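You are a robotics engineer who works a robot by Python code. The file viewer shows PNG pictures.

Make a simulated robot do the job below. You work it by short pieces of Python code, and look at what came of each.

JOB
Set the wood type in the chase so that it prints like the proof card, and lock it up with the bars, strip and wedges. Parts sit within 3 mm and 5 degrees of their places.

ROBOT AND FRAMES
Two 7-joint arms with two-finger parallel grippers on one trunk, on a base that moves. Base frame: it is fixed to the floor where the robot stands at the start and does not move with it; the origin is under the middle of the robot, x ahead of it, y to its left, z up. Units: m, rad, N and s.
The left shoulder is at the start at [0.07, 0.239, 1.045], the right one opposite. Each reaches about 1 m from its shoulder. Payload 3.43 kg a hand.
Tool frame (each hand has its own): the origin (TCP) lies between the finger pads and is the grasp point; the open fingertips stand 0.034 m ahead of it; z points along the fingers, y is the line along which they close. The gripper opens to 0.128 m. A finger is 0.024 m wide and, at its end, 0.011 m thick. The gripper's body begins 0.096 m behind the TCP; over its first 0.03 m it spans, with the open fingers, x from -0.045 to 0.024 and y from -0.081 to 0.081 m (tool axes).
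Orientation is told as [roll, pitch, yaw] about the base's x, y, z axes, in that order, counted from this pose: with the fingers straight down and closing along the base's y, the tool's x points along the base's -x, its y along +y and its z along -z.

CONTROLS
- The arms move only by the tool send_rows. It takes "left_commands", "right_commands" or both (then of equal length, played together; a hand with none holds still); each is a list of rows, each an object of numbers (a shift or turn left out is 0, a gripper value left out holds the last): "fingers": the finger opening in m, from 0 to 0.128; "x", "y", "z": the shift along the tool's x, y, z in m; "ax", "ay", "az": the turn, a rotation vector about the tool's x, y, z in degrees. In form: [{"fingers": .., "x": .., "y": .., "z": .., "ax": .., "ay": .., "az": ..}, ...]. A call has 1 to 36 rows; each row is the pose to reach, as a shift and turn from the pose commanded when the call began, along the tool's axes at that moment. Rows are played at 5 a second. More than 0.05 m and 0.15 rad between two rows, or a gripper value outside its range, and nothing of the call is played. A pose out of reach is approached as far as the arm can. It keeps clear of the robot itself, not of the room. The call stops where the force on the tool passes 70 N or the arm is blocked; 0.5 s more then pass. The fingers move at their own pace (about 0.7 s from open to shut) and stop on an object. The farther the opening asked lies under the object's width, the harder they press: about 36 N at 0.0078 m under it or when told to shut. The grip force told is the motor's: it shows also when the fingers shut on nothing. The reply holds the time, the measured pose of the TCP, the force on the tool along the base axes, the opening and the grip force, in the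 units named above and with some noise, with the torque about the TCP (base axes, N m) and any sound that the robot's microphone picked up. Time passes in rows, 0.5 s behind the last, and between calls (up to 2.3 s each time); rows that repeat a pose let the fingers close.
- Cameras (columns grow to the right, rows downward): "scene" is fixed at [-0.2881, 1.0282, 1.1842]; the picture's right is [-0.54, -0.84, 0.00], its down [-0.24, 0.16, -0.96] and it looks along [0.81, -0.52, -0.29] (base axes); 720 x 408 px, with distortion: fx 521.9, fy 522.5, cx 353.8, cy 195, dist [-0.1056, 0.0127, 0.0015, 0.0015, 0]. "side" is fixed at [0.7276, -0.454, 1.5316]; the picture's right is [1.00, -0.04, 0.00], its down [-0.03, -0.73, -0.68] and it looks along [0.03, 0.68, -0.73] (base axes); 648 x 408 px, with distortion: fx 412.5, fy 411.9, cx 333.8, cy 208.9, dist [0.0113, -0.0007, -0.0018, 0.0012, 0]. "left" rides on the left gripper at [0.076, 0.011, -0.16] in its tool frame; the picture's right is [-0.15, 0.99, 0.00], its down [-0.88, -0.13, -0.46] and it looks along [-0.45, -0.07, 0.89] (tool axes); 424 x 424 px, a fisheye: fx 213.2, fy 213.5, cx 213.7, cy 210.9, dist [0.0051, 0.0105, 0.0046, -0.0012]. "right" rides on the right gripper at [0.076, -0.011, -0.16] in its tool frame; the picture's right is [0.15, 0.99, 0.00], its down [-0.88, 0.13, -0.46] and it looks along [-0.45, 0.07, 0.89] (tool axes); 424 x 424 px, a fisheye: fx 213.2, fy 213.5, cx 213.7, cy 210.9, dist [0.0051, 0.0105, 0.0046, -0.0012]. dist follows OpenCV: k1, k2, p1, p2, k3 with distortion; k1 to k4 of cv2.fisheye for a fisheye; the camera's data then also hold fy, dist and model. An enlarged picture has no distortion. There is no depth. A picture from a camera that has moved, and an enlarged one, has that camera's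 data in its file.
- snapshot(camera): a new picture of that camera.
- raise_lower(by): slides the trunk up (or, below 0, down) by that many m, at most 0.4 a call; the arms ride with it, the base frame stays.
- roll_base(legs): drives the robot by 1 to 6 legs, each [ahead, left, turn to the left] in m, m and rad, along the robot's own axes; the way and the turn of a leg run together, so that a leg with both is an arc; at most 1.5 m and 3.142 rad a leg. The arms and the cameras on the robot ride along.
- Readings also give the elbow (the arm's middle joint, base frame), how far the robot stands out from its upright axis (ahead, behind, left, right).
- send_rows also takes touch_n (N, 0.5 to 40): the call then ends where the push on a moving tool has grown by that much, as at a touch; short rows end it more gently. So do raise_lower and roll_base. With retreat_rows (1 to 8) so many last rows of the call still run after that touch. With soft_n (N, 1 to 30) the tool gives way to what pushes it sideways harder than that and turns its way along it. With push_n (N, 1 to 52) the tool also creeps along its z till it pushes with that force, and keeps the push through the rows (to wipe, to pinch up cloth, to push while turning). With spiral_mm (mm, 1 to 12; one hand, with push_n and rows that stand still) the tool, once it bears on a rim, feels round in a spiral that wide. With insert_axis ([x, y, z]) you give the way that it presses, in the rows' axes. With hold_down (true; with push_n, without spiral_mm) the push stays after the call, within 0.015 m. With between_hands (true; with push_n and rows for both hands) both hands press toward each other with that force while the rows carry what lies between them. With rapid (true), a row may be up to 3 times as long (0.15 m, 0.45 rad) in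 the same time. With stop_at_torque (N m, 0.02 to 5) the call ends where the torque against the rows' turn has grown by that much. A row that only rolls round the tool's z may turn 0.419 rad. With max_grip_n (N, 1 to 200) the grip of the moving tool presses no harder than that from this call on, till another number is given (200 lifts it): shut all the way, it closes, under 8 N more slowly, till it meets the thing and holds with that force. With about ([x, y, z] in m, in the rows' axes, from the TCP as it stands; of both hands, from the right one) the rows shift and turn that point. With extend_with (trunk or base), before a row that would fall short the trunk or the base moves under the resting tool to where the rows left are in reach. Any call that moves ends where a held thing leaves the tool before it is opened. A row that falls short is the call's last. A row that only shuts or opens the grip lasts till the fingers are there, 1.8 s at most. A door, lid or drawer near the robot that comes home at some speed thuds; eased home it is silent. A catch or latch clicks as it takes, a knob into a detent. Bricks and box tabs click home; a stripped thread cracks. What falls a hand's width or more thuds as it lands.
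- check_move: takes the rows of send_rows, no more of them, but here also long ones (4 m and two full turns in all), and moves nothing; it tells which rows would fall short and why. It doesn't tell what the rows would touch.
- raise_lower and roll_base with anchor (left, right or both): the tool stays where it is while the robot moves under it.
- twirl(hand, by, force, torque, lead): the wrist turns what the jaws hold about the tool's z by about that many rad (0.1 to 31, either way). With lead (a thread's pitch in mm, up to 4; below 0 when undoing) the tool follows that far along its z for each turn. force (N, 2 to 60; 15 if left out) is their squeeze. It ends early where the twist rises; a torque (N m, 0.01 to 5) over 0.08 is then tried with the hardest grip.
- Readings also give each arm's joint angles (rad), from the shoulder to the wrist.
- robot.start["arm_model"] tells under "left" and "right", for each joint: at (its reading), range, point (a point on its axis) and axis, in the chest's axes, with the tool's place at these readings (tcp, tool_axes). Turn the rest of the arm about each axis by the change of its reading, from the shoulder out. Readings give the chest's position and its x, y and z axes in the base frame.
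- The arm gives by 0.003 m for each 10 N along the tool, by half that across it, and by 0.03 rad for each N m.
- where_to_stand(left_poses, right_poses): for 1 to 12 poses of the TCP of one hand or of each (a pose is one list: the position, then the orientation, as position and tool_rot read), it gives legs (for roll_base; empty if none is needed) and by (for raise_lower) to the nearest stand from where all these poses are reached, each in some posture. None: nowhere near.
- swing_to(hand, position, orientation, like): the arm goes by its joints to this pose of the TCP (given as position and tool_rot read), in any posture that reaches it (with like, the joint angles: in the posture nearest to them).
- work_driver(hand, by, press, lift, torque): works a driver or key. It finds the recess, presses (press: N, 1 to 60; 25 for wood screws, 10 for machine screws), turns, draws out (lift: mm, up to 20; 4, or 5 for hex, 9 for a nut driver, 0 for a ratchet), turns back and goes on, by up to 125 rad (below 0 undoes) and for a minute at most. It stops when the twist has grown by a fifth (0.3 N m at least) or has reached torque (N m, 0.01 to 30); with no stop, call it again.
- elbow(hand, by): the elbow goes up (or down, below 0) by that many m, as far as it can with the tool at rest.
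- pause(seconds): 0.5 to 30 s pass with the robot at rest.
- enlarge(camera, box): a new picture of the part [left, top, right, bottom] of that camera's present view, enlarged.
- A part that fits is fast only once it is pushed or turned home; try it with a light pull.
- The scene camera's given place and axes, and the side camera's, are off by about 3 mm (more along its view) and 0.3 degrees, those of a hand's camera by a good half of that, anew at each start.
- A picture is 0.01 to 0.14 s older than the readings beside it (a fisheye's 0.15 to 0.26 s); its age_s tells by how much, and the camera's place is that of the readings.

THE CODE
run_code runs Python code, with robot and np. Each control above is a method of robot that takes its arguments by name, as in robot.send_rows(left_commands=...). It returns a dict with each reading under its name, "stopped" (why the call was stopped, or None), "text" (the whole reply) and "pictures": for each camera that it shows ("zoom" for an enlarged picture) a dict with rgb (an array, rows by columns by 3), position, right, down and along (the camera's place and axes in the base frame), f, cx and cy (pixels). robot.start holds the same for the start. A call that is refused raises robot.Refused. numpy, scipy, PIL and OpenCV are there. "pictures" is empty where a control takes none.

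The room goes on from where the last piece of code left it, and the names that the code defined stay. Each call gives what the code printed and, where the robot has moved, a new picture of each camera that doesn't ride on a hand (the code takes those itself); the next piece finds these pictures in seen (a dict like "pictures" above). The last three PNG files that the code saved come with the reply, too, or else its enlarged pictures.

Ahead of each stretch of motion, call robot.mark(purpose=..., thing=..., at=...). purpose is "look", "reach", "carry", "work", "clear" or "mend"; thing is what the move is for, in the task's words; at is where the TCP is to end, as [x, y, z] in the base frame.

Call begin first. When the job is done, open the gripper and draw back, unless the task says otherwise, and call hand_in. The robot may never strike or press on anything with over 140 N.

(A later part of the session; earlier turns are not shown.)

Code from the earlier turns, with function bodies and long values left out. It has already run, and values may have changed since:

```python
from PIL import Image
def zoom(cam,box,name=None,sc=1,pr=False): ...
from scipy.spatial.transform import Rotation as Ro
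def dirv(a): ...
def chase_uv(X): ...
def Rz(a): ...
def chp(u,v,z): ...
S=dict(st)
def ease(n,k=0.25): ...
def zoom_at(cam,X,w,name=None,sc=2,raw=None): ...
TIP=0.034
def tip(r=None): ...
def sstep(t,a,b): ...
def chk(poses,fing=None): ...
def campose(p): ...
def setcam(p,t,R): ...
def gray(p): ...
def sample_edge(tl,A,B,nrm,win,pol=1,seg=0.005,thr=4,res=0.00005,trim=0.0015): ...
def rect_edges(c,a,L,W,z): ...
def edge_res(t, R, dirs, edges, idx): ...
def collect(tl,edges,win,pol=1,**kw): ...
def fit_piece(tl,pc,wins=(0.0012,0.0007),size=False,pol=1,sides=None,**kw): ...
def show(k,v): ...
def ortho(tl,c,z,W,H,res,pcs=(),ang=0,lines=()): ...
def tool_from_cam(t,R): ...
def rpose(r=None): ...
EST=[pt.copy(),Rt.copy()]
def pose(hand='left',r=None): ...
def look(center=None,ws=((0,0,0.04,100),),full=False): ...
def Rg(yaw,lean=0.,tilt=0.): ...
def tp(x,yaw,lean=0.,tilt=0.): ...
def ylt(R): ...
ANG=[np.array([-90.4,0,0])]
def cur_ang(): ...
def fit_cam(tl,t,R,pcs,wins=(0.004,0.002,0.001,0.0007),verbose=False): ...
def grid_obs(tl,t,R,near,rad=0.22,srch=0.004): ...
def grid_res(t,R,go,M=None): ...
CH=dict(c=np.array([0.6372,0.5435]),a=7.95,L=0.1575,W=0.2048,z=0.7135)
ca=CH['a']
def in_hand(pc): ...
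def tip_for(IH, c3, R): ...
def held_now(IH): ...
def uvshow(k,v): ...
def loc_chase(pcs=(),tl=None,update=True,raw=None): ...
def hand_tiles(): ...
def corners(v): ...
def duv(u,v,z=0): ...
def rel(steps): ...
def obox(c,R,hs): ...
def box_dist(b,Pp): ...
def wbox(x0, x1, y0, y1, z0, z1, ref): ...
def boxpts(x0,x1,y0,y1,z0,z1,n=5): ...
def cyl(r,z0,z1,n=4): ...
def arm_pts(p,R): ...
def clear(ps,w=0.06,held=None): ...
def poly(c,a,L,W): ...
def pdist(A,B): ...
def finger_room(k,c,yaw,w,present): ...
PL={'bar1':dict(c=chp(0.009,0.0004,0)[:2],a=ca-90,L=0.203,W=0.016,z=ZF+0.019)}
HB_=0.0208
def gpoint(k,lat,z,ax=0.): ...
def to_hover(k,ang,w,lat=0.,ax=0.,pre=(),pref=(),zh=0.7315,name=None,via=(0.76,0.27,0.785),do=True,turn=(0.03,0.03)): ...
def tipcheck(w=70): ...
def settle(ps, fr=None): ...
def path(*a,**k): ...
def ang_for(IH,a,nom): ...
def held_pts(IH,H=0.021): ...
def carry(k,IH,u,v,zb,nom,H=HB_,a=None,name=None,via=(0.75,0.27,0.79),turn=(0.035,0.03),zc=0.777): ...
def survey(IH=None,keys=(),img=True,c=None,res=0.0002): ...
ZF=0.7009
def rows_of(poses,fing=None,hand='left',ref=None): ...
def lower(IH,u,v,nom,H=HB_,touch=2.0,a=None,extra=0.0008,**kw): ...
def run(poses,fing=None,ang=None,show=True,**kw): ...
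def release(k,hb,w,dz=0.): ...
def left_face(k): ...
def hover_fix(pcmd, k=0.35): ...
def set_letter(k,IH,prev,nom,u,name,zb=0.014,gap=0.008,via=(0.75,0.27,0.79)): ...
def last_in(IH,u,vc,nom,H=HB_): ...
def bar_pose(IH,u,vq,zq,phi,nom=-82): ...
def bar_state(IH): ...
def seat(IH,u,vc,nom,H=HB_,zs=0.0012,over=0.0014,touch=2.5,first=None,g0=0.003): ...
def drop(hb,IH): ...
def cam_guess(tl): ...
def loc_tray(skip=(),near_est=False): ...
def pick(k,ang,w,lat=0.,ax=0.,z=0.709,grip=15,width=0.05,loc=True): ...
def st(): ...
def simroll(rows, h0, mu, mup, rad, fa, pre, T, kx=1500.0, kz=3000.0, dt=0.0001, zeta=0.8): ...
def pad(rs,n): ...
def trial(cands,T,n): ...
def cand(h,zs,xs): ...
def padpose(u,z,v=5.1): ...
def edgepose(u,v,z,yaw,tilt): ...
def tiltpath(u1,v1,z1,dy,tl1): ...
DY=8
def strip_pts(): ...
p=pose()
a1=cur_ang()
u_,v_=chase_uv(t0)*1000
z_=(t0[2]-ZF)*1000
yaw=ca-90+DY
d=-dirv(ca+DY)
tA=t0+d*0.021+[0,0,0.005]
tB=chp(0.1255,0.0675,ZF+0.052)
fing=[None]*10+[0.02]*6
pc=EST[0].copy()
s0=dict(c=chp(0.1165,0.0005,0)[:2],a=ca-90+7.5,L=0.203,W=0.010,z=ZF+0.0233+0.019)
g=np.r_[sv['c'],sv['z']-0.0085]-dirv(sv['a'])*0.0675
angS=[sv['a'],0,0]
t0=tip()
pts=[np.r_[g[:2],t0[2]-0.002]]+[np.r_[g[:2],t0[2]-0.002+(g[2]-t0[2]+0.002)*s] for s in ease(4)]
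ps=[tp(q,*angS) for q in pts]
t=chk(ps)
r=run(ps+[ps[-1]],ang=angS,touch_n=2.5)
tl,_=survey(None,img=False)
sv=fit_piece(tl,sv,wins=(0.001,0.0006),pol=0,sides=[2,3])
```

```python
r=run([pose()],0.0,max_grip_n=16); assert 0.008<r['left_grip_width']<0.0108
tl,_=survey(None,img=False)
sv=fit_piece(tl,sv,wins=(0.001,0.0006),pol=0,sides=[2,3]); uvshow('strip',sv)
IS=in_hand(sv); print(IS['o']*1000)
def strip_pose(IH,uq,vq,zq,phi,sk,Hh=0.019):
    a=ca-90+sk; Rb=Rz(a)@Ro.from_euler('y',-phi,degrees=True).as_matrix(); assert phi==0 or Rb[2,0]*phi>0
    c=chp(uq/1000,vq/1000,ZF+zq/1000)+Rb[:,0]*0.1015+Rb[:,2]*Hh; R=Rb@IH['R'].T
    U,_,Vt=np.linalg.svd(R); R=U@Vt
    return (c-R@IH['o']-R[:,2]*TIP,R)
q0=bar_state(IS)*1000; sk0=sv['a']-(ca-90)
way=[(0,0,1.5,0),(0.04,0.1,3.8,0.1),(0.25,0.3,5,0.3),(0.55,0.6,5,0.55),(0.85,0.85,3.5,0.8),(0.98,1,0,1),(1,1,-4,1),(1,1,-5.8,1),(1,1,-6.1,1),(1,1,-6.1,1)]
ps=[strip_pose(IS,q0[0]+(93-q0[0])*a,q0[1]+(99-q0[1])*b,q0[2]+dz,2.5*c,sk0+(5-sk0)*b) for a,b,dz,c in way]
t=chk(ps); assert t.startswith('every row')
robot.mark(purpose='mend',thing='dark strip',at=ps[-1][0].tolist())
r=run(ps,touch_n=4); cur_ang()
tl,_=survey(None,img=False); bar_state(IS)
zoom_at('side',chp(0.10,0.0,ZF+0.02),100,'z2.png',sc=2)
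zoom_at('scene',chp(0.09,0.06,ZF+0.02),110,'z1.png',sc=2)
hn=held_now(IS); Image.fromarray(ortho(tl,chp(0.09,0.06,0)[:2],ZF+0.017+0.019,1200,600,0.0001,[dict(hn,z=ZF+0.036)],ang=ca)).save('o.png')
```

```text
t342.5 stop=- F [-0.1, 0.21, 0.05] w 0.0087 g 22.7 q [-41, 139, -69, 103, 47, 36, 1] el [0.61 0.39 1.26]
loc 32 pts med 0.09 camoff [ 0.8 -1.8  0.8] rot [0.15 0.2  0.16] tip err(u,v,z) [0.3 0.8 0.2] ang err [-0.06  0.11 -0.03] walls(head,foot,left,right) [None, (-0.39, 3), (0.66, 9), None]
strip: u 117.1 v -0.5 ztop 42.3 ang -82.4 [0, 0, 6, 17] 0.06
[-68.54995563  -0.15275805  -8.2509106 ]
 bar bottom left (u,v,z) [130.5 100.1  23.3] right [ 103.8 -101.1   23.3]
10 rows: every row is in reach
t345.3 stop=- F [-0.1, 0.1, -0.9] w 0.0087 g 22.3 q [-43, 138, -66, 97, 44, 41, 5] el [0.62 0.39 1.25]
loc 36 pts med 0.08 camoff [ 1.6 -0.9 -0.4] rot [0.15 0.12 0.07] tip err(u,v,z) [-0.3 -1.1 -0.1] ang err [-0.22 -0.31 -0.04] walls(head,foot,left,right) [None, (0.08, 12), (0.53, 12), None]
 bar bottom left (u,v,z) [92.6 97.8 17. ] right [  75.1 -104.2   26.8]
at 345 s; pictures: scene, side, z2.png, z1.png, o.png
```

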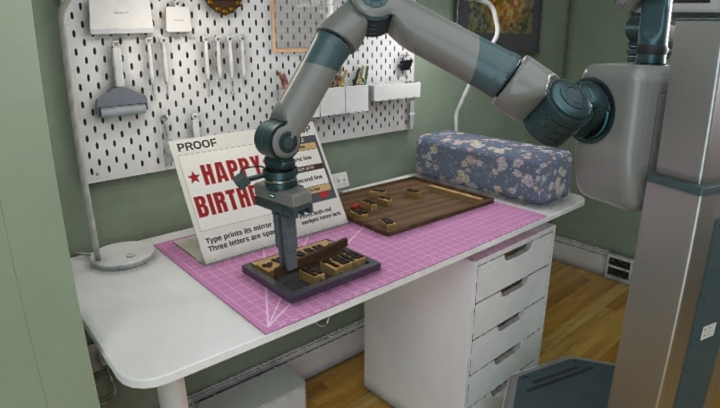

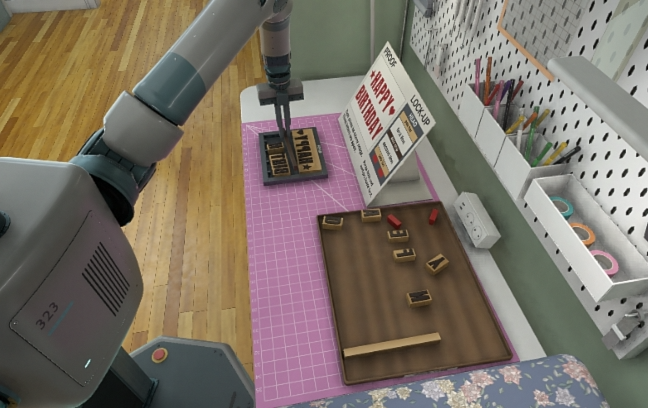

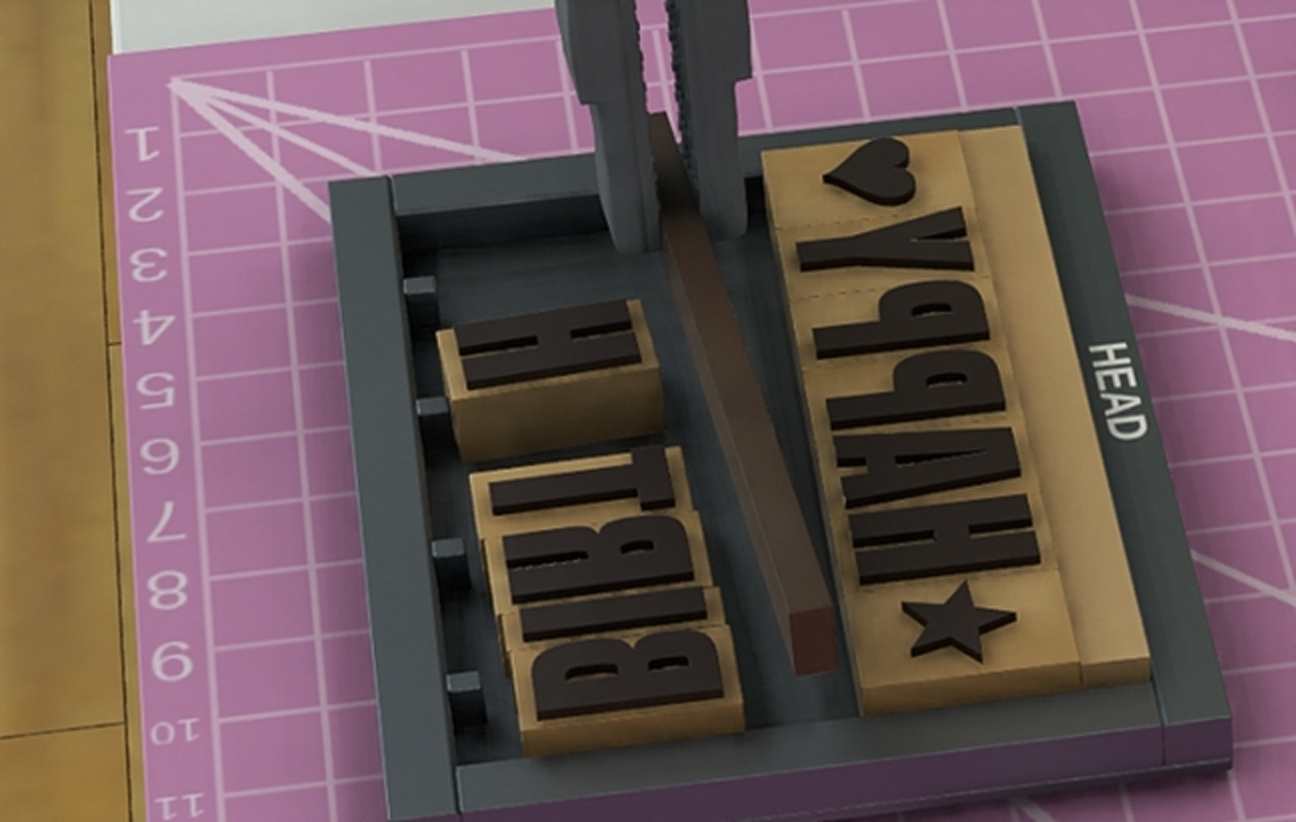

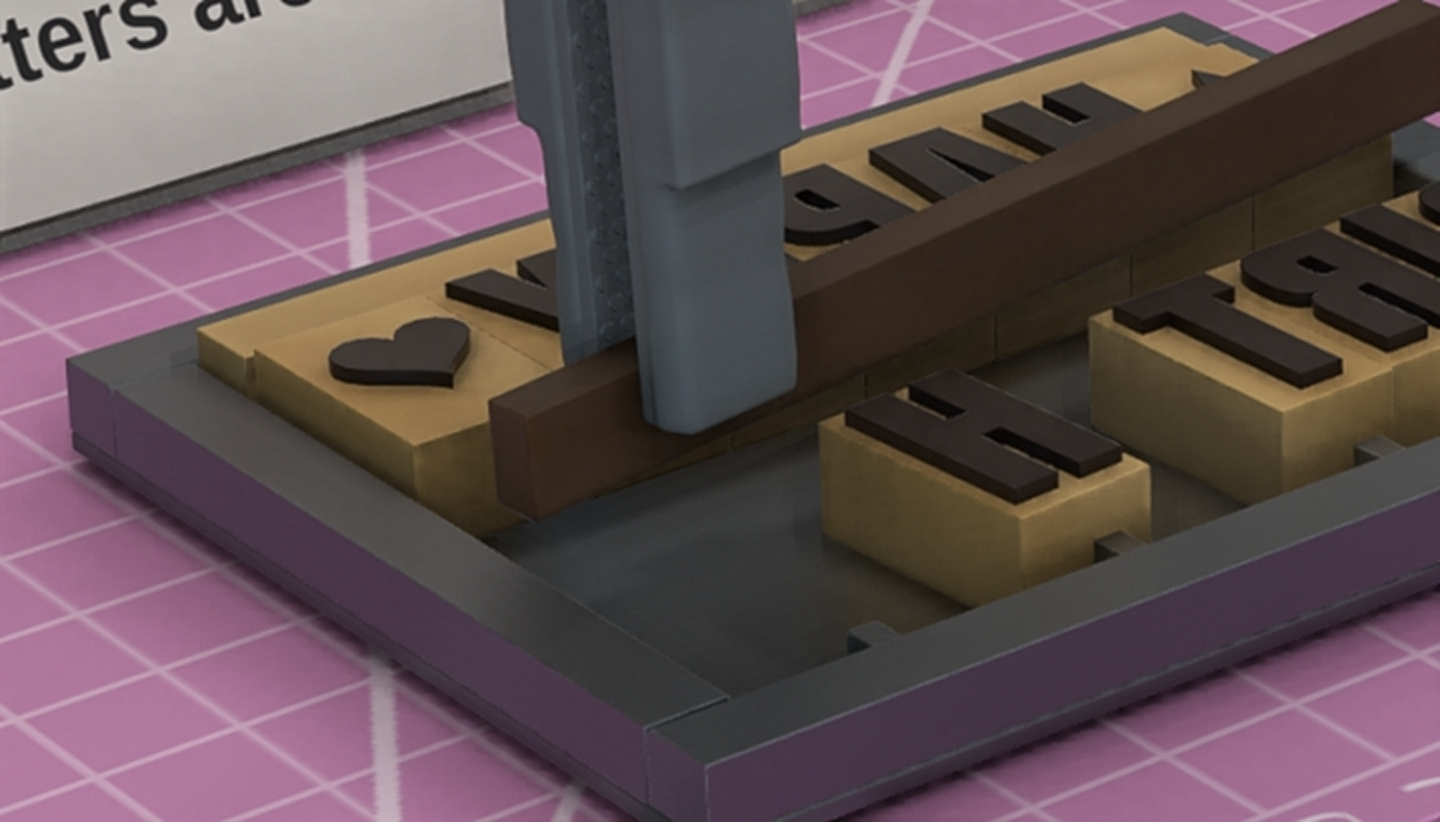

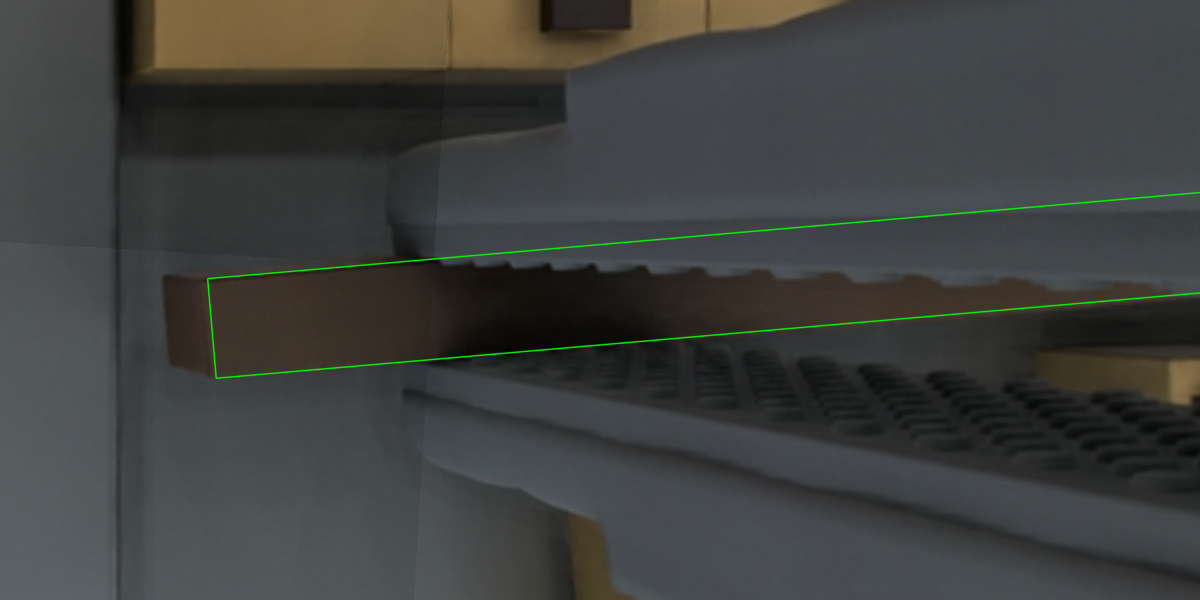

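```python
robot.mark(purpose='mend',thing='dark strip',at=strip_pose(IS,93,101.5,0.5,0,5)[0].tolist())
ps=[strip_pose(IS,93,v,z,2.6,5) for v,z in [(98.2,15.5),(98.8,12),(99.5,9),(100.3,8),(101.0,7.8),(101.6,7.8),(102.2,7.8),(102.7,7.8),(103.1,7.8),(103.1,7.8)]]
r=run(ps,touch_n=1.5)
if r['stopped']: EST[1]=ps[-1][1]
tl,_=survey(None,img=False); q=bar_state(IS)*1000
zoom_at('scene',chp(0.09,0.06,ZF+0.02),110,'z1.png',sc=2)
zoom_at('side',chp(0.10,0.0,ZF+0.02),100,'z2.png',sc=2)
```

```text
t347.2 stop=stopped in row 7 (left hand): the force on the tool changed  F [0.0, -0.3, 0.2] w 0.0087 g 22.3 q [-44, 137, -65, 96, 44, 40, 5] el [0.62 0.4  1.24]
loc 33 pts med 0.10 camoff [ 1.2 -1.3 -0.6] rot [0.04 0.17 0.07] tip err(u,v,z) [-0.4 -0.5  1.7] ang err [ 0.05  0.13 -0.09] walls(head,foot,left,right) [(0.05, 2), (0.06, 11), (0.56, 12), None]
 bar bottom left (u,v,z) [ 92.6 100.5   7.5] right [  75.2 -101.6   16.4]
at 347 s; pictures: scene, side, z1.png, z2.png
```

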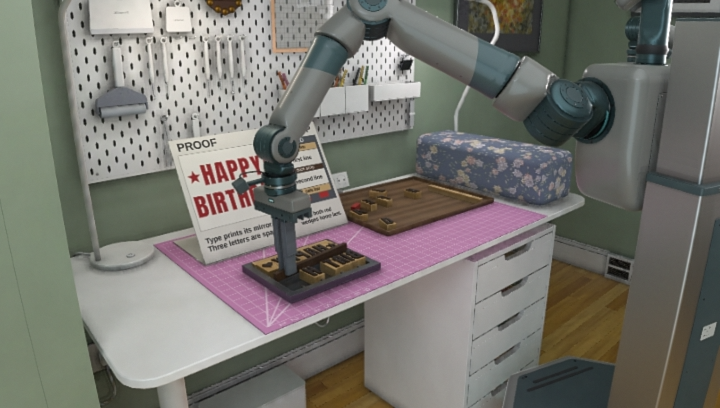

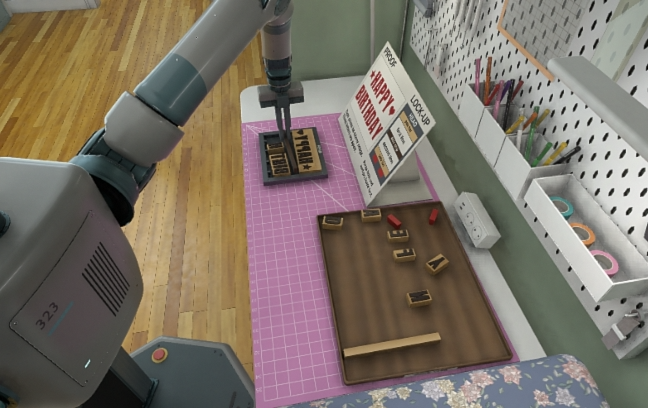

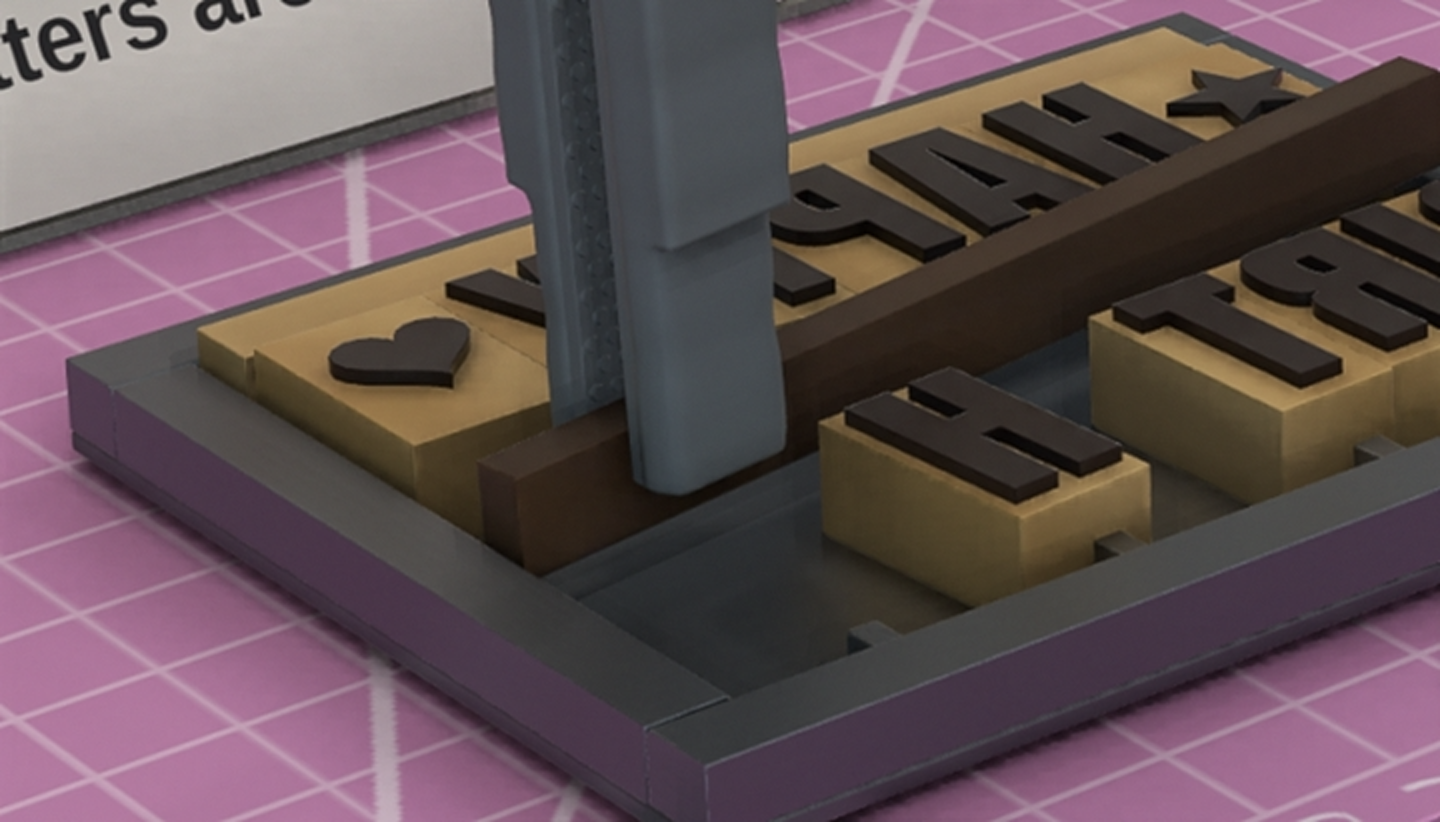

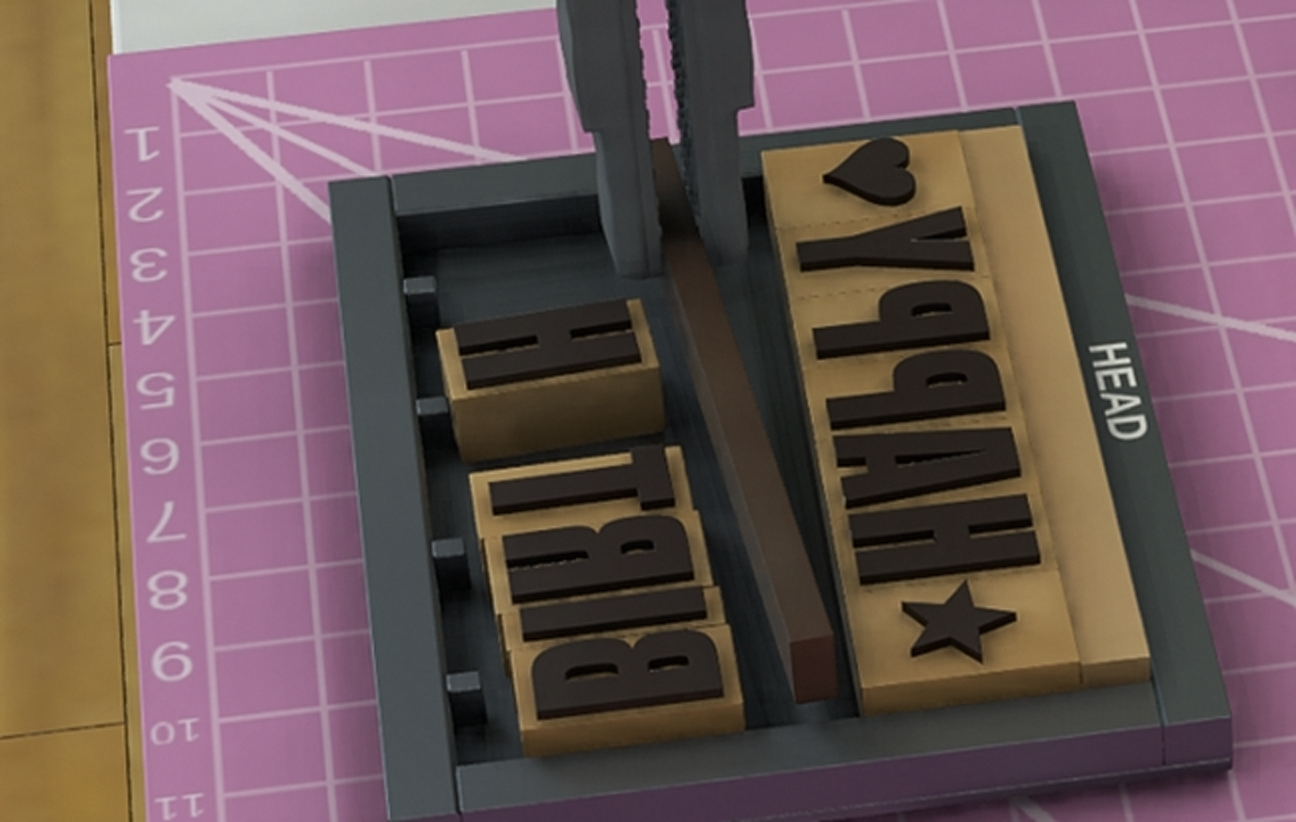

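```python
c0=chp(0.09,0.10,0)[:2]
a=ortho(tl,c0,ZF+0.0126,400,600,0.00005,[],ang=ca,lines=[(chp(0.07,0.1021,ZF+0.0126),chp(0.08,0.1021,ZF+0.0126)),(chp(0.1,0.1021,ZF+0.0126),chp(0.11,0.1021,ZF+0.0126))])
hn=held_now(IS); R=pose()[1]; Rb=R@IS['R']; tl_=tip()+R@IS['o']-Rb[:,0]*0.1015; print(chase_uv(tl_)*1000,(tl_[2]-ZF)*1000)
b=ortho(tl,c0,tl_[2],400,600,0.00005,[],ang=ca,lines=[(tl_+Rb[:,1]*0.005,tl_+Rb[:,1]*0.009),(tl_-Rb[:,1]*0.005,tl_-Rb[:,1]*0.009)])
im=np.hstack([a,b]).astype(float); im=np.clip(im*2.0,0,255).astype(np.uint8)
Image.fromarray(im).resize((1600,1200)).save('o.png')
```

```text
[ 92.60959386 101.3278734 ] 26.481354488038345
at 347 s; pictures: o.png
```

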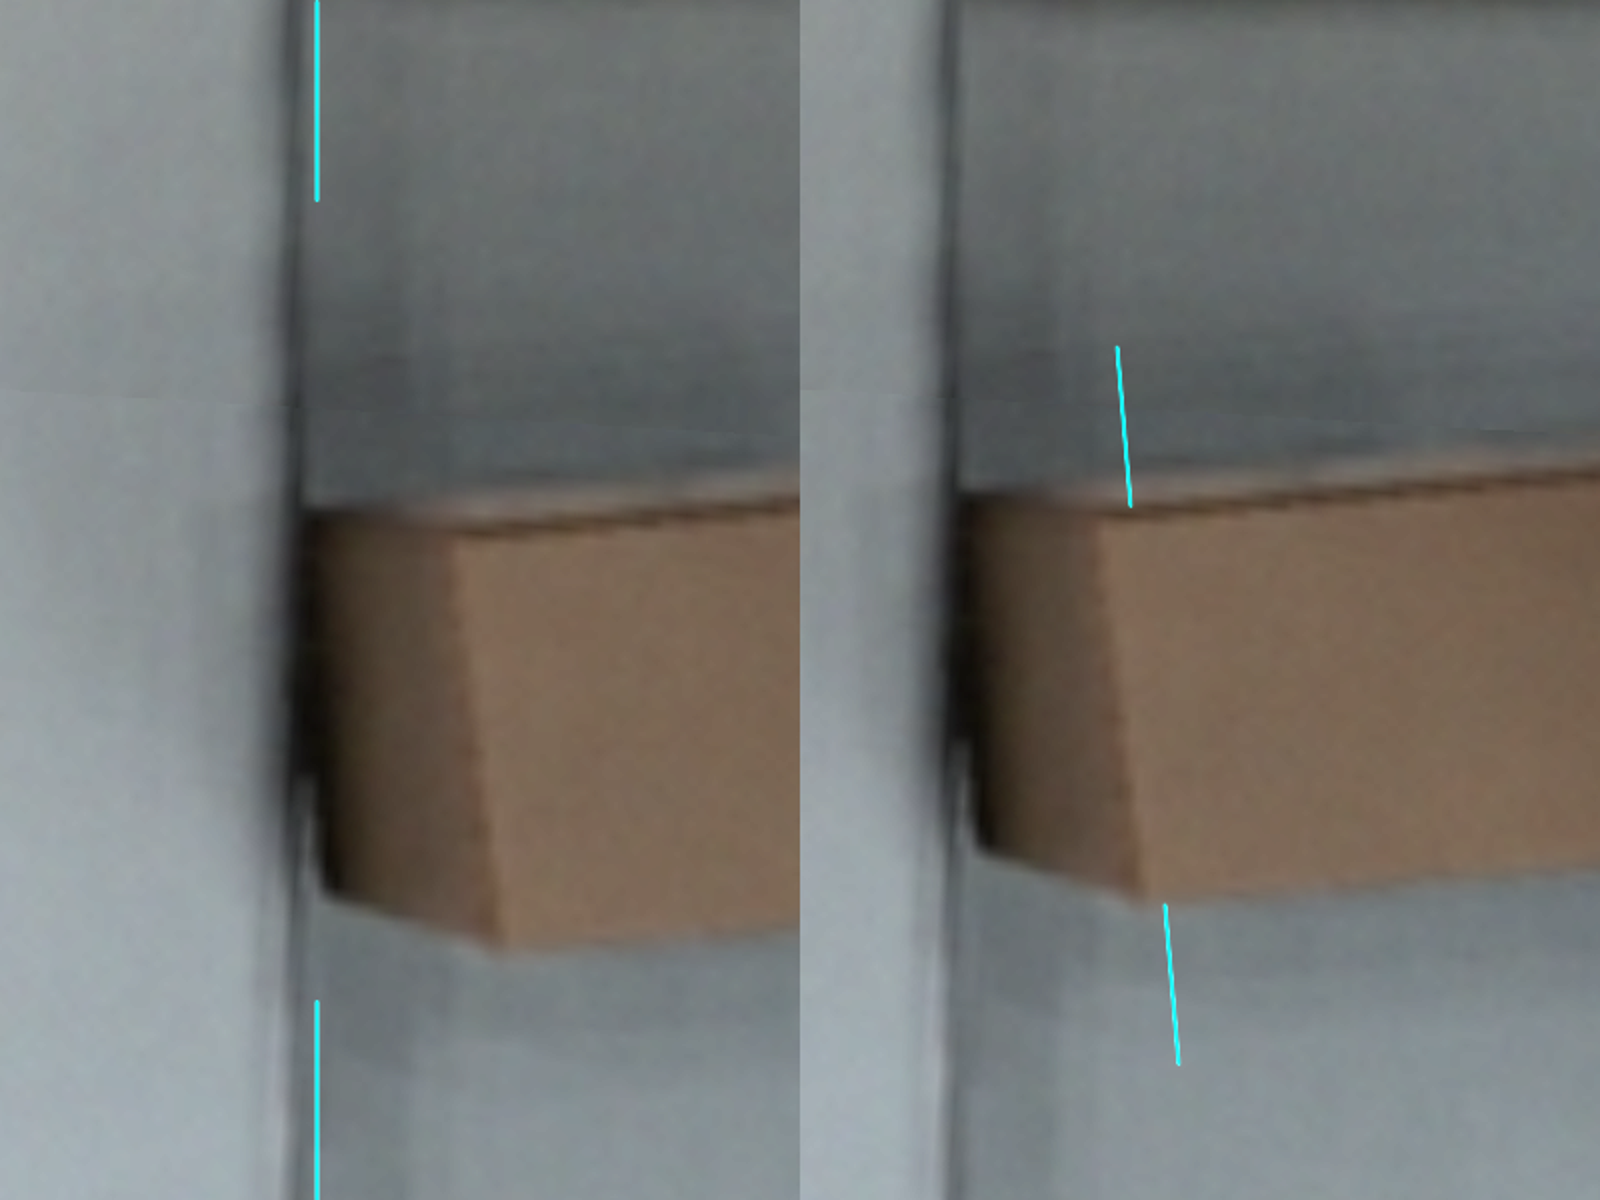

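```python
ps=[strip_pose(IS,92.6,v,z,ph,5) for v,z,ph in [(101.1,7.5,2.55),(101.3,7.2,2.3),(101.3,6.8,1.8),(101.3,6.2,1.3),(101.3,5.0,0.8),(101.2,3.5,0.3),(101.1,1.8,0.05),(101.0,0.6,0),(101.0,0.1,0),(101.0,0.1,0)]]
r=run(ps,touch_n=3)
tl,_=survey(None,img=False); q=bar_state(IS)*1000
zoom_at('scene',chp(0.09,0.02,ZF+0.02),130,'z1.png',sc=2)
zoom_at('side',chp(0.10,0.0,ZF+0.02),100,'z2.png',sc=2)
```

```text
t349.4 stop=- F [-0.1, 0.6, -1.2] w 0.0087 g 22.4 q [-45, 137, -63, 98, 45, 36, 4] el [0.63 0.39 1.24]
loc 32 pts med 0.09 camoff [ 1.7 -0.7  0.8] rot [0.1  0.17 0.07] tip err(u,v,z) [ 0.9 -0.9 -0. ] ang err [-0.06  0.06 -0.05] walls(head,foot,left,right) [(-0.31, 2), (0.02, 11), (0.5, 12), None]
 bar bottom left (u,v,z) [9.350e+01 1.001e+02 1.000e-01] right [  76.  -102.1    0.2]
at 349 s; pictures: scene, side, z1.png, z2.png
```

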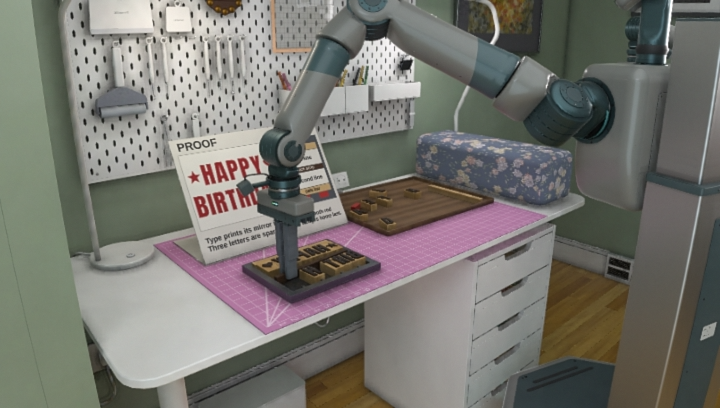

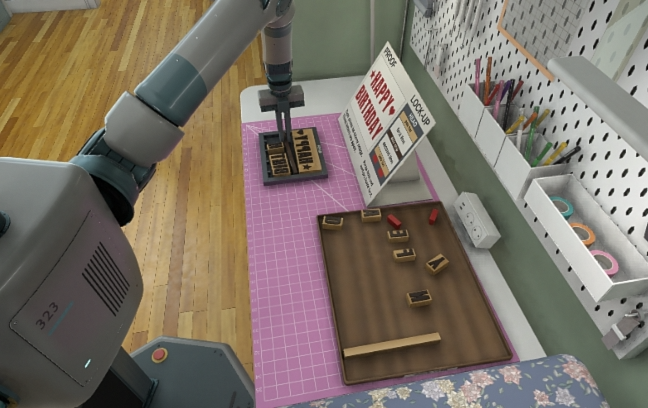

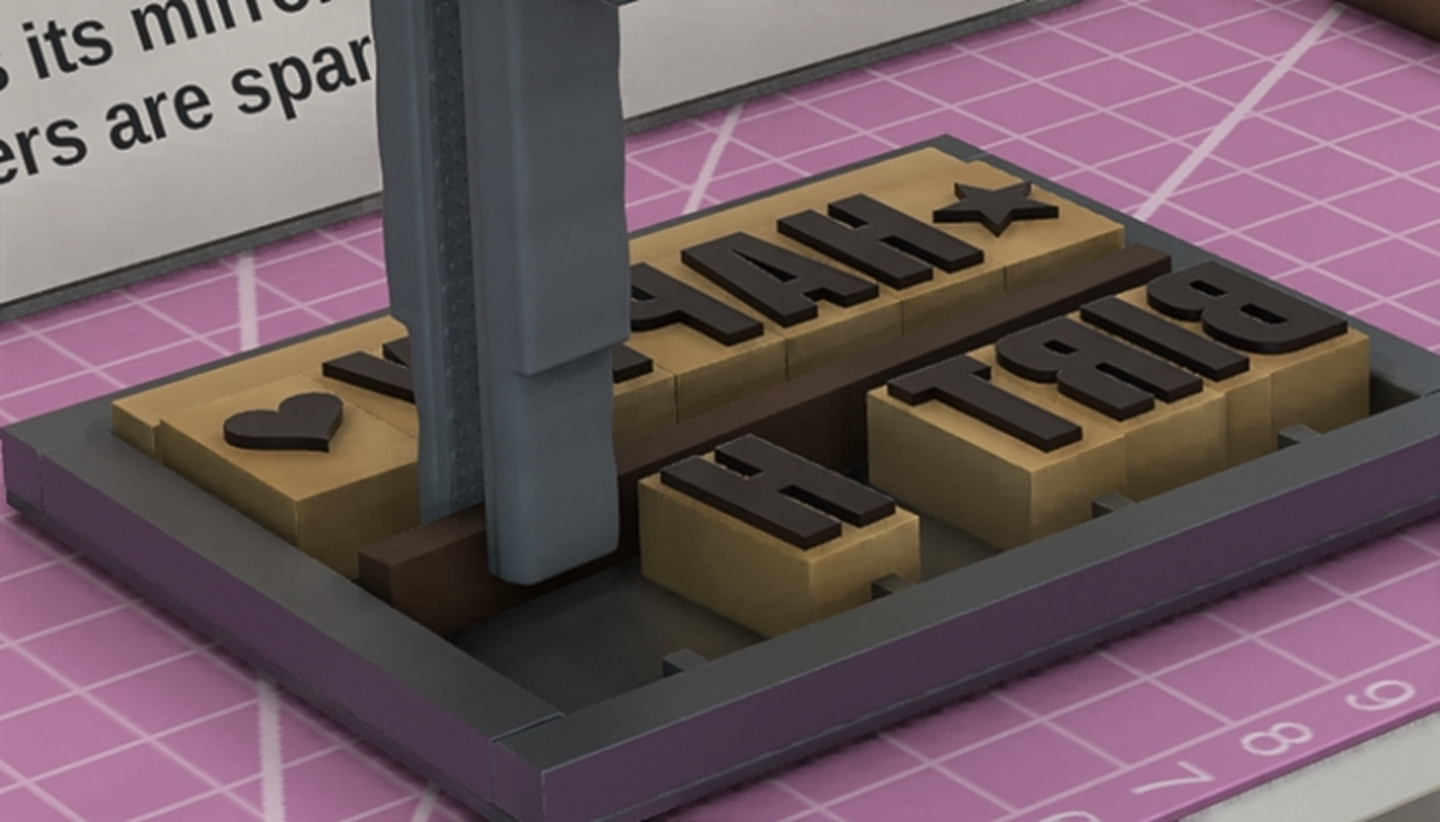

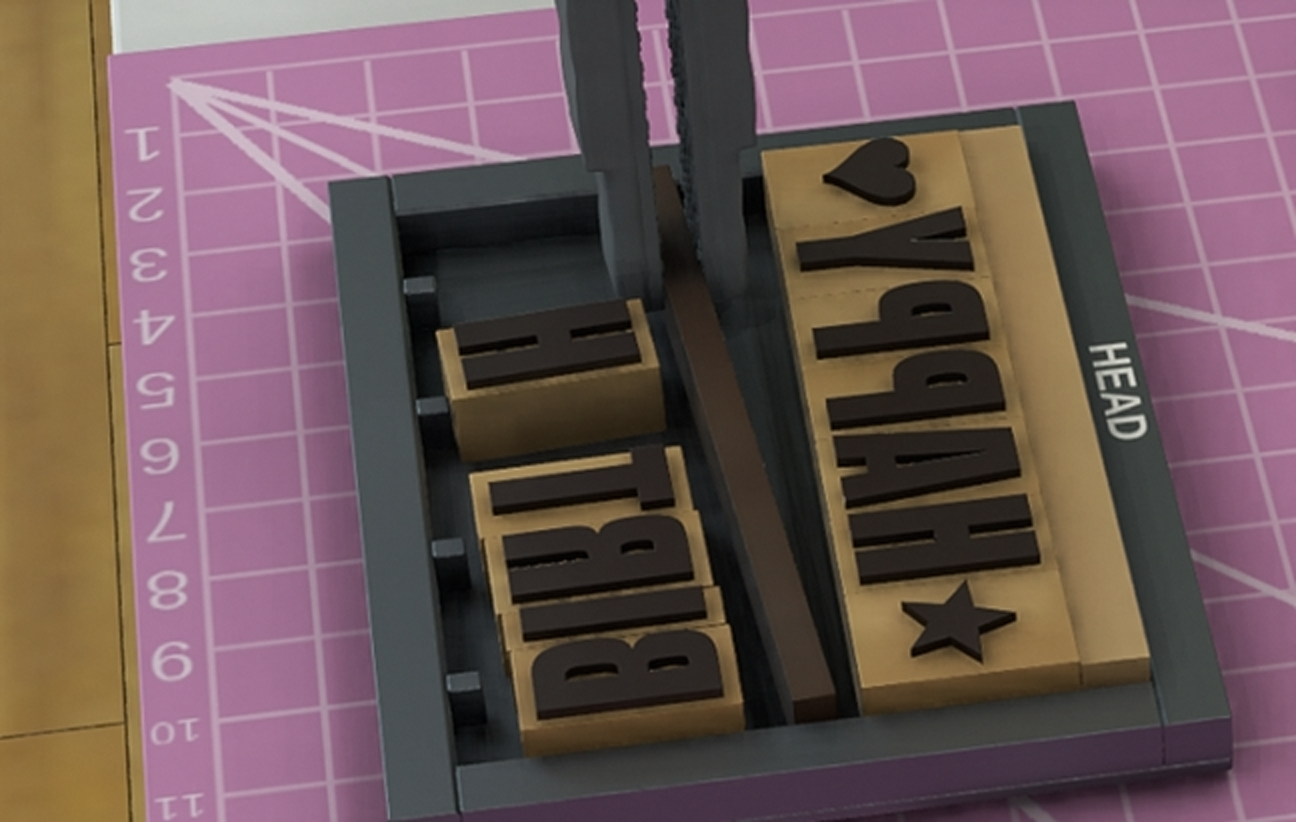

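```python
PL['strip']=dict(held_now(IS),z=ZF+0.019)
ang=[ca-90,0,0]; wv=0.118; cur_ang()
p0=pose(); t0=tip(); g=chp((94.5-wv*500)/1000,0.0051,ZF+0.028)
ps,fr=path([np.r_[t0[:2],0.738],np.r_[g[:2],0.738],g],ang,rad=0.011,turn=(0.02,0.01)); print(fr.round(3))
fing=[0.0155]+[None if f<0.022 else wv for f in fr]; allp=[p0]+ps
t=chk(allp,fing); assert t.startswith('every row')
robot.mark(purpose='mend',thing='dark strip',at=ps[-1][0].tolist())
r=run(allp,fing,ang=ang,max_grip_n=40)
pc=EST[0].copy(); tl,_=survey(None,keys=['H1'],img=False); hover_fix(pc)
PL['strip']=fit_piece(tl,PL['strip'],wins=(0.0015,0.0007),pol=0,sides=[2,3]); uvshow('strip',PL['strip'])
PL['T']=fit_piece(tl,dict(PL['T'],c=chp(0.1215,-0.022,0)[:2]),wins=(0.002,0.001,0.0007)); uvshow('T',PL['T'])
Image.fromarray(ortho(tl,CH['c'],ZF+HB_,1250,1000,0.0002,list(PL.values()),ang=ca)).save('o.png')
print(chase_uv(tip())*1000,(tip()[2]-ZF)*1000)
```

```text
[0.012 0.037 0.074 0.098 0.111 0.111 0.111]
8 rows: every row is in reach
t351.5 stop=- F [-13.0, 8.8, 4.1] w 0.1168 g 0.1 q [-40, 142, -55, 102, 30, 30, 20] el [0.62 0.37 1.27]
loc 2 pts med 0.12 camoff [-3.   3.6  1.8] rot [-0.01 -0.01  0.07] tip err(u,v,z) [ 8.8 10.7  3.6] ang err [0.35 0.28 1.5 ] walls(head,foot,left,right) [(-0.04, 6), (0.04, 3), (-0.11, 3), None]
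  H1: u 123.3 v 32.6 ztop 20.8 ang 4.2 [1, 0, 1, 1] 0.29
strip: u 84.8 v -1.0 ztop 19.0 ang -85.2 [0, 0, 2, 3] 0.32
T: u 121.5 v -22.0 ztop 20.8 ang -0.1 0 0.04
[41.29575806 12.16177249] 30.34735407585043
at 352 s; pictures: scene, side, o.png
```

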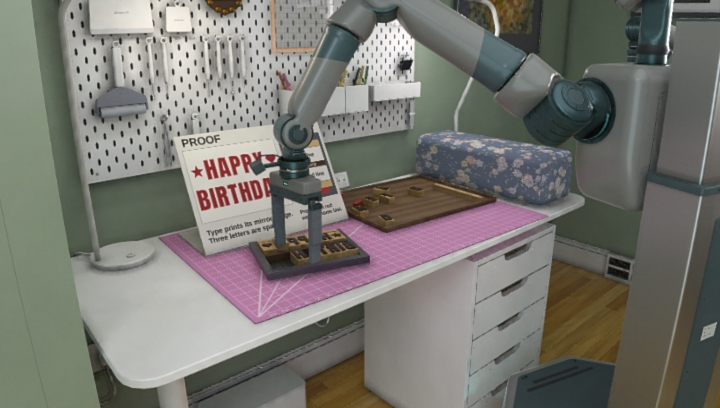

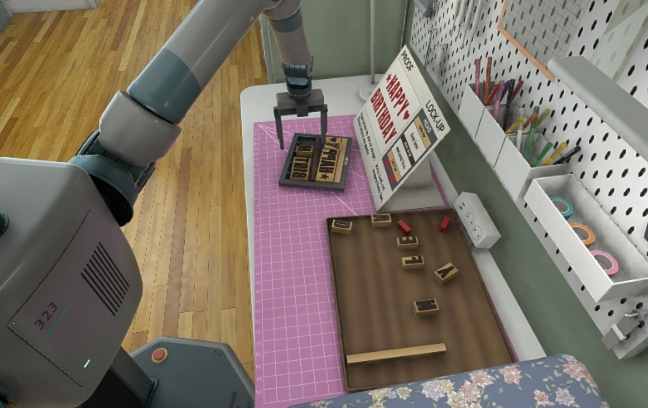

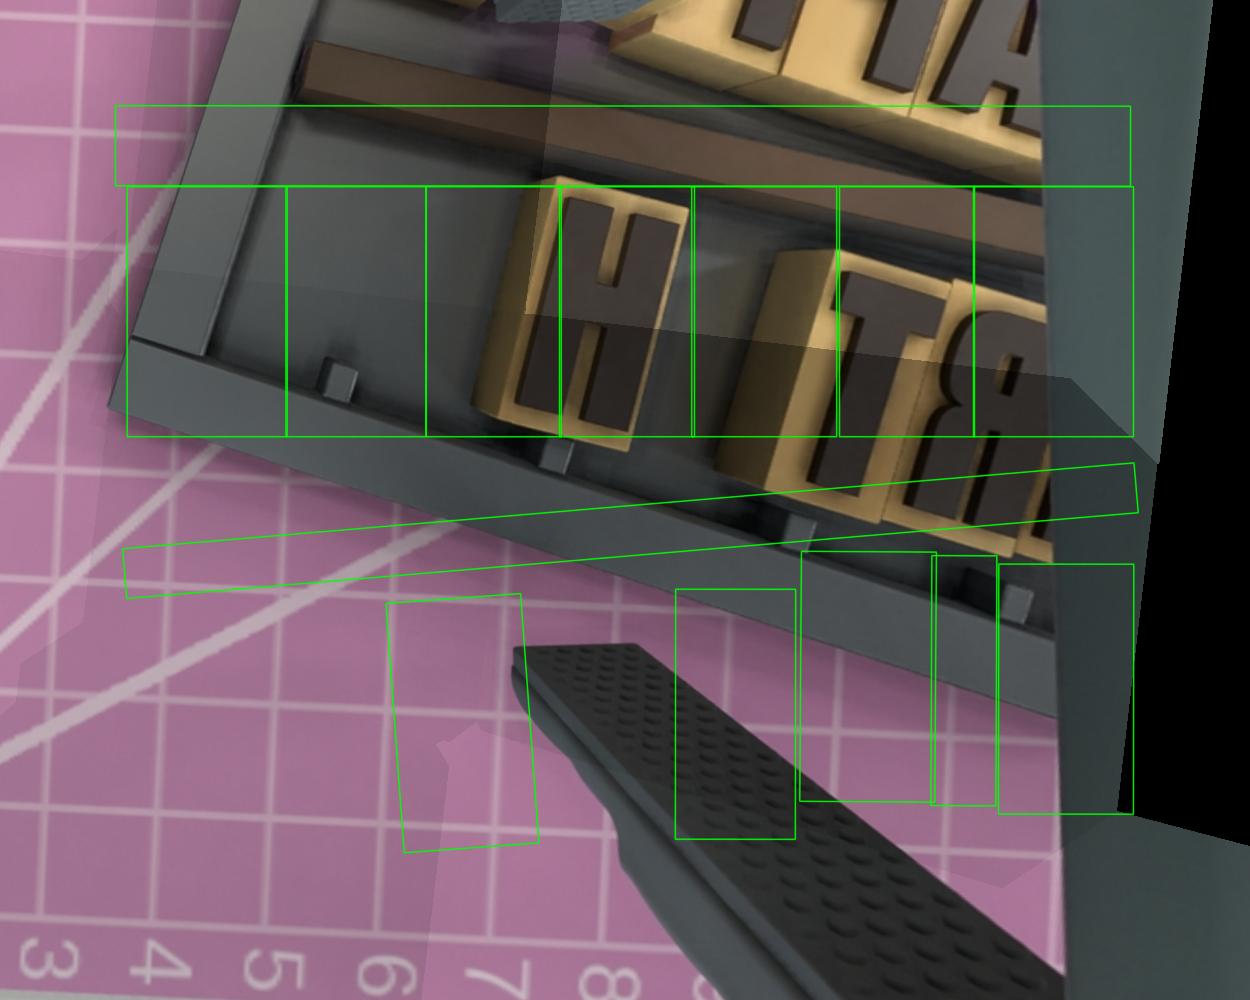

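```python
print(S['text'])
zoom('scene',[150,120,400,330],'z1.png',2)
zoom('side',[240,60,420,220],'z2.png',2)
Image.fromarray(robot.snapshot(camera='left')['pictures']['left']['rgb']).resize((1060,1060),Image.BICUBIC).save('l.png')
```

```text
t: 351.5
left_position: [0.6749, 0.5597, 0.7613]
left_tool_rot: [-0.003, 0.01, -1.408]
left_wrist_force: [-13.0, 8.8, 4.1]
left_torque: [0.28, 0.14, 0.62]
left_grip_width: 0.1168
left_finger_force: 0.1
left_joint angles: [-0.698, 2.478, -0.965, 1.775, 0.522, 0.525, 0.354]
left_elbow: [0.6232, 0.3673, 1.2741]
right_position: [0.5152, -0.4523, 0.9821]
right_tool_rot: [0.002, 0.002, -0.168]
right_wrist_force: [-0.2, -0.2, -0.1]
right_torque: [0.0, 0.04, -0.04]
right_grip_width: 0.1279
right_finger_force: 0.1
right_joint angles: [1.997, 1.166, -1.335, 2.503, -0.951, 1.787, -1.714]
right_elbow: [0.3928, -0.7527, 1.1292]
left joints allow a turn about the tool's z of: [4.712, -2.967]
trunk travel left (down, up): [-0.521, 0.419]
robot x, y, heading: [0.2493, -0.1037, -0.169]
stands out: [0.385, 0.299, 0.819, 0.691]
chest position: [0.2516, -0.0996, 1.0387]
chest axes: [[0.986, -0.1665, -0.0008], [0.1665, 0.986, -0.0006], [0.0009, 0.0004, 1.0]]
at 352 s; pictures: z1.png, z2.png, l.png
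```

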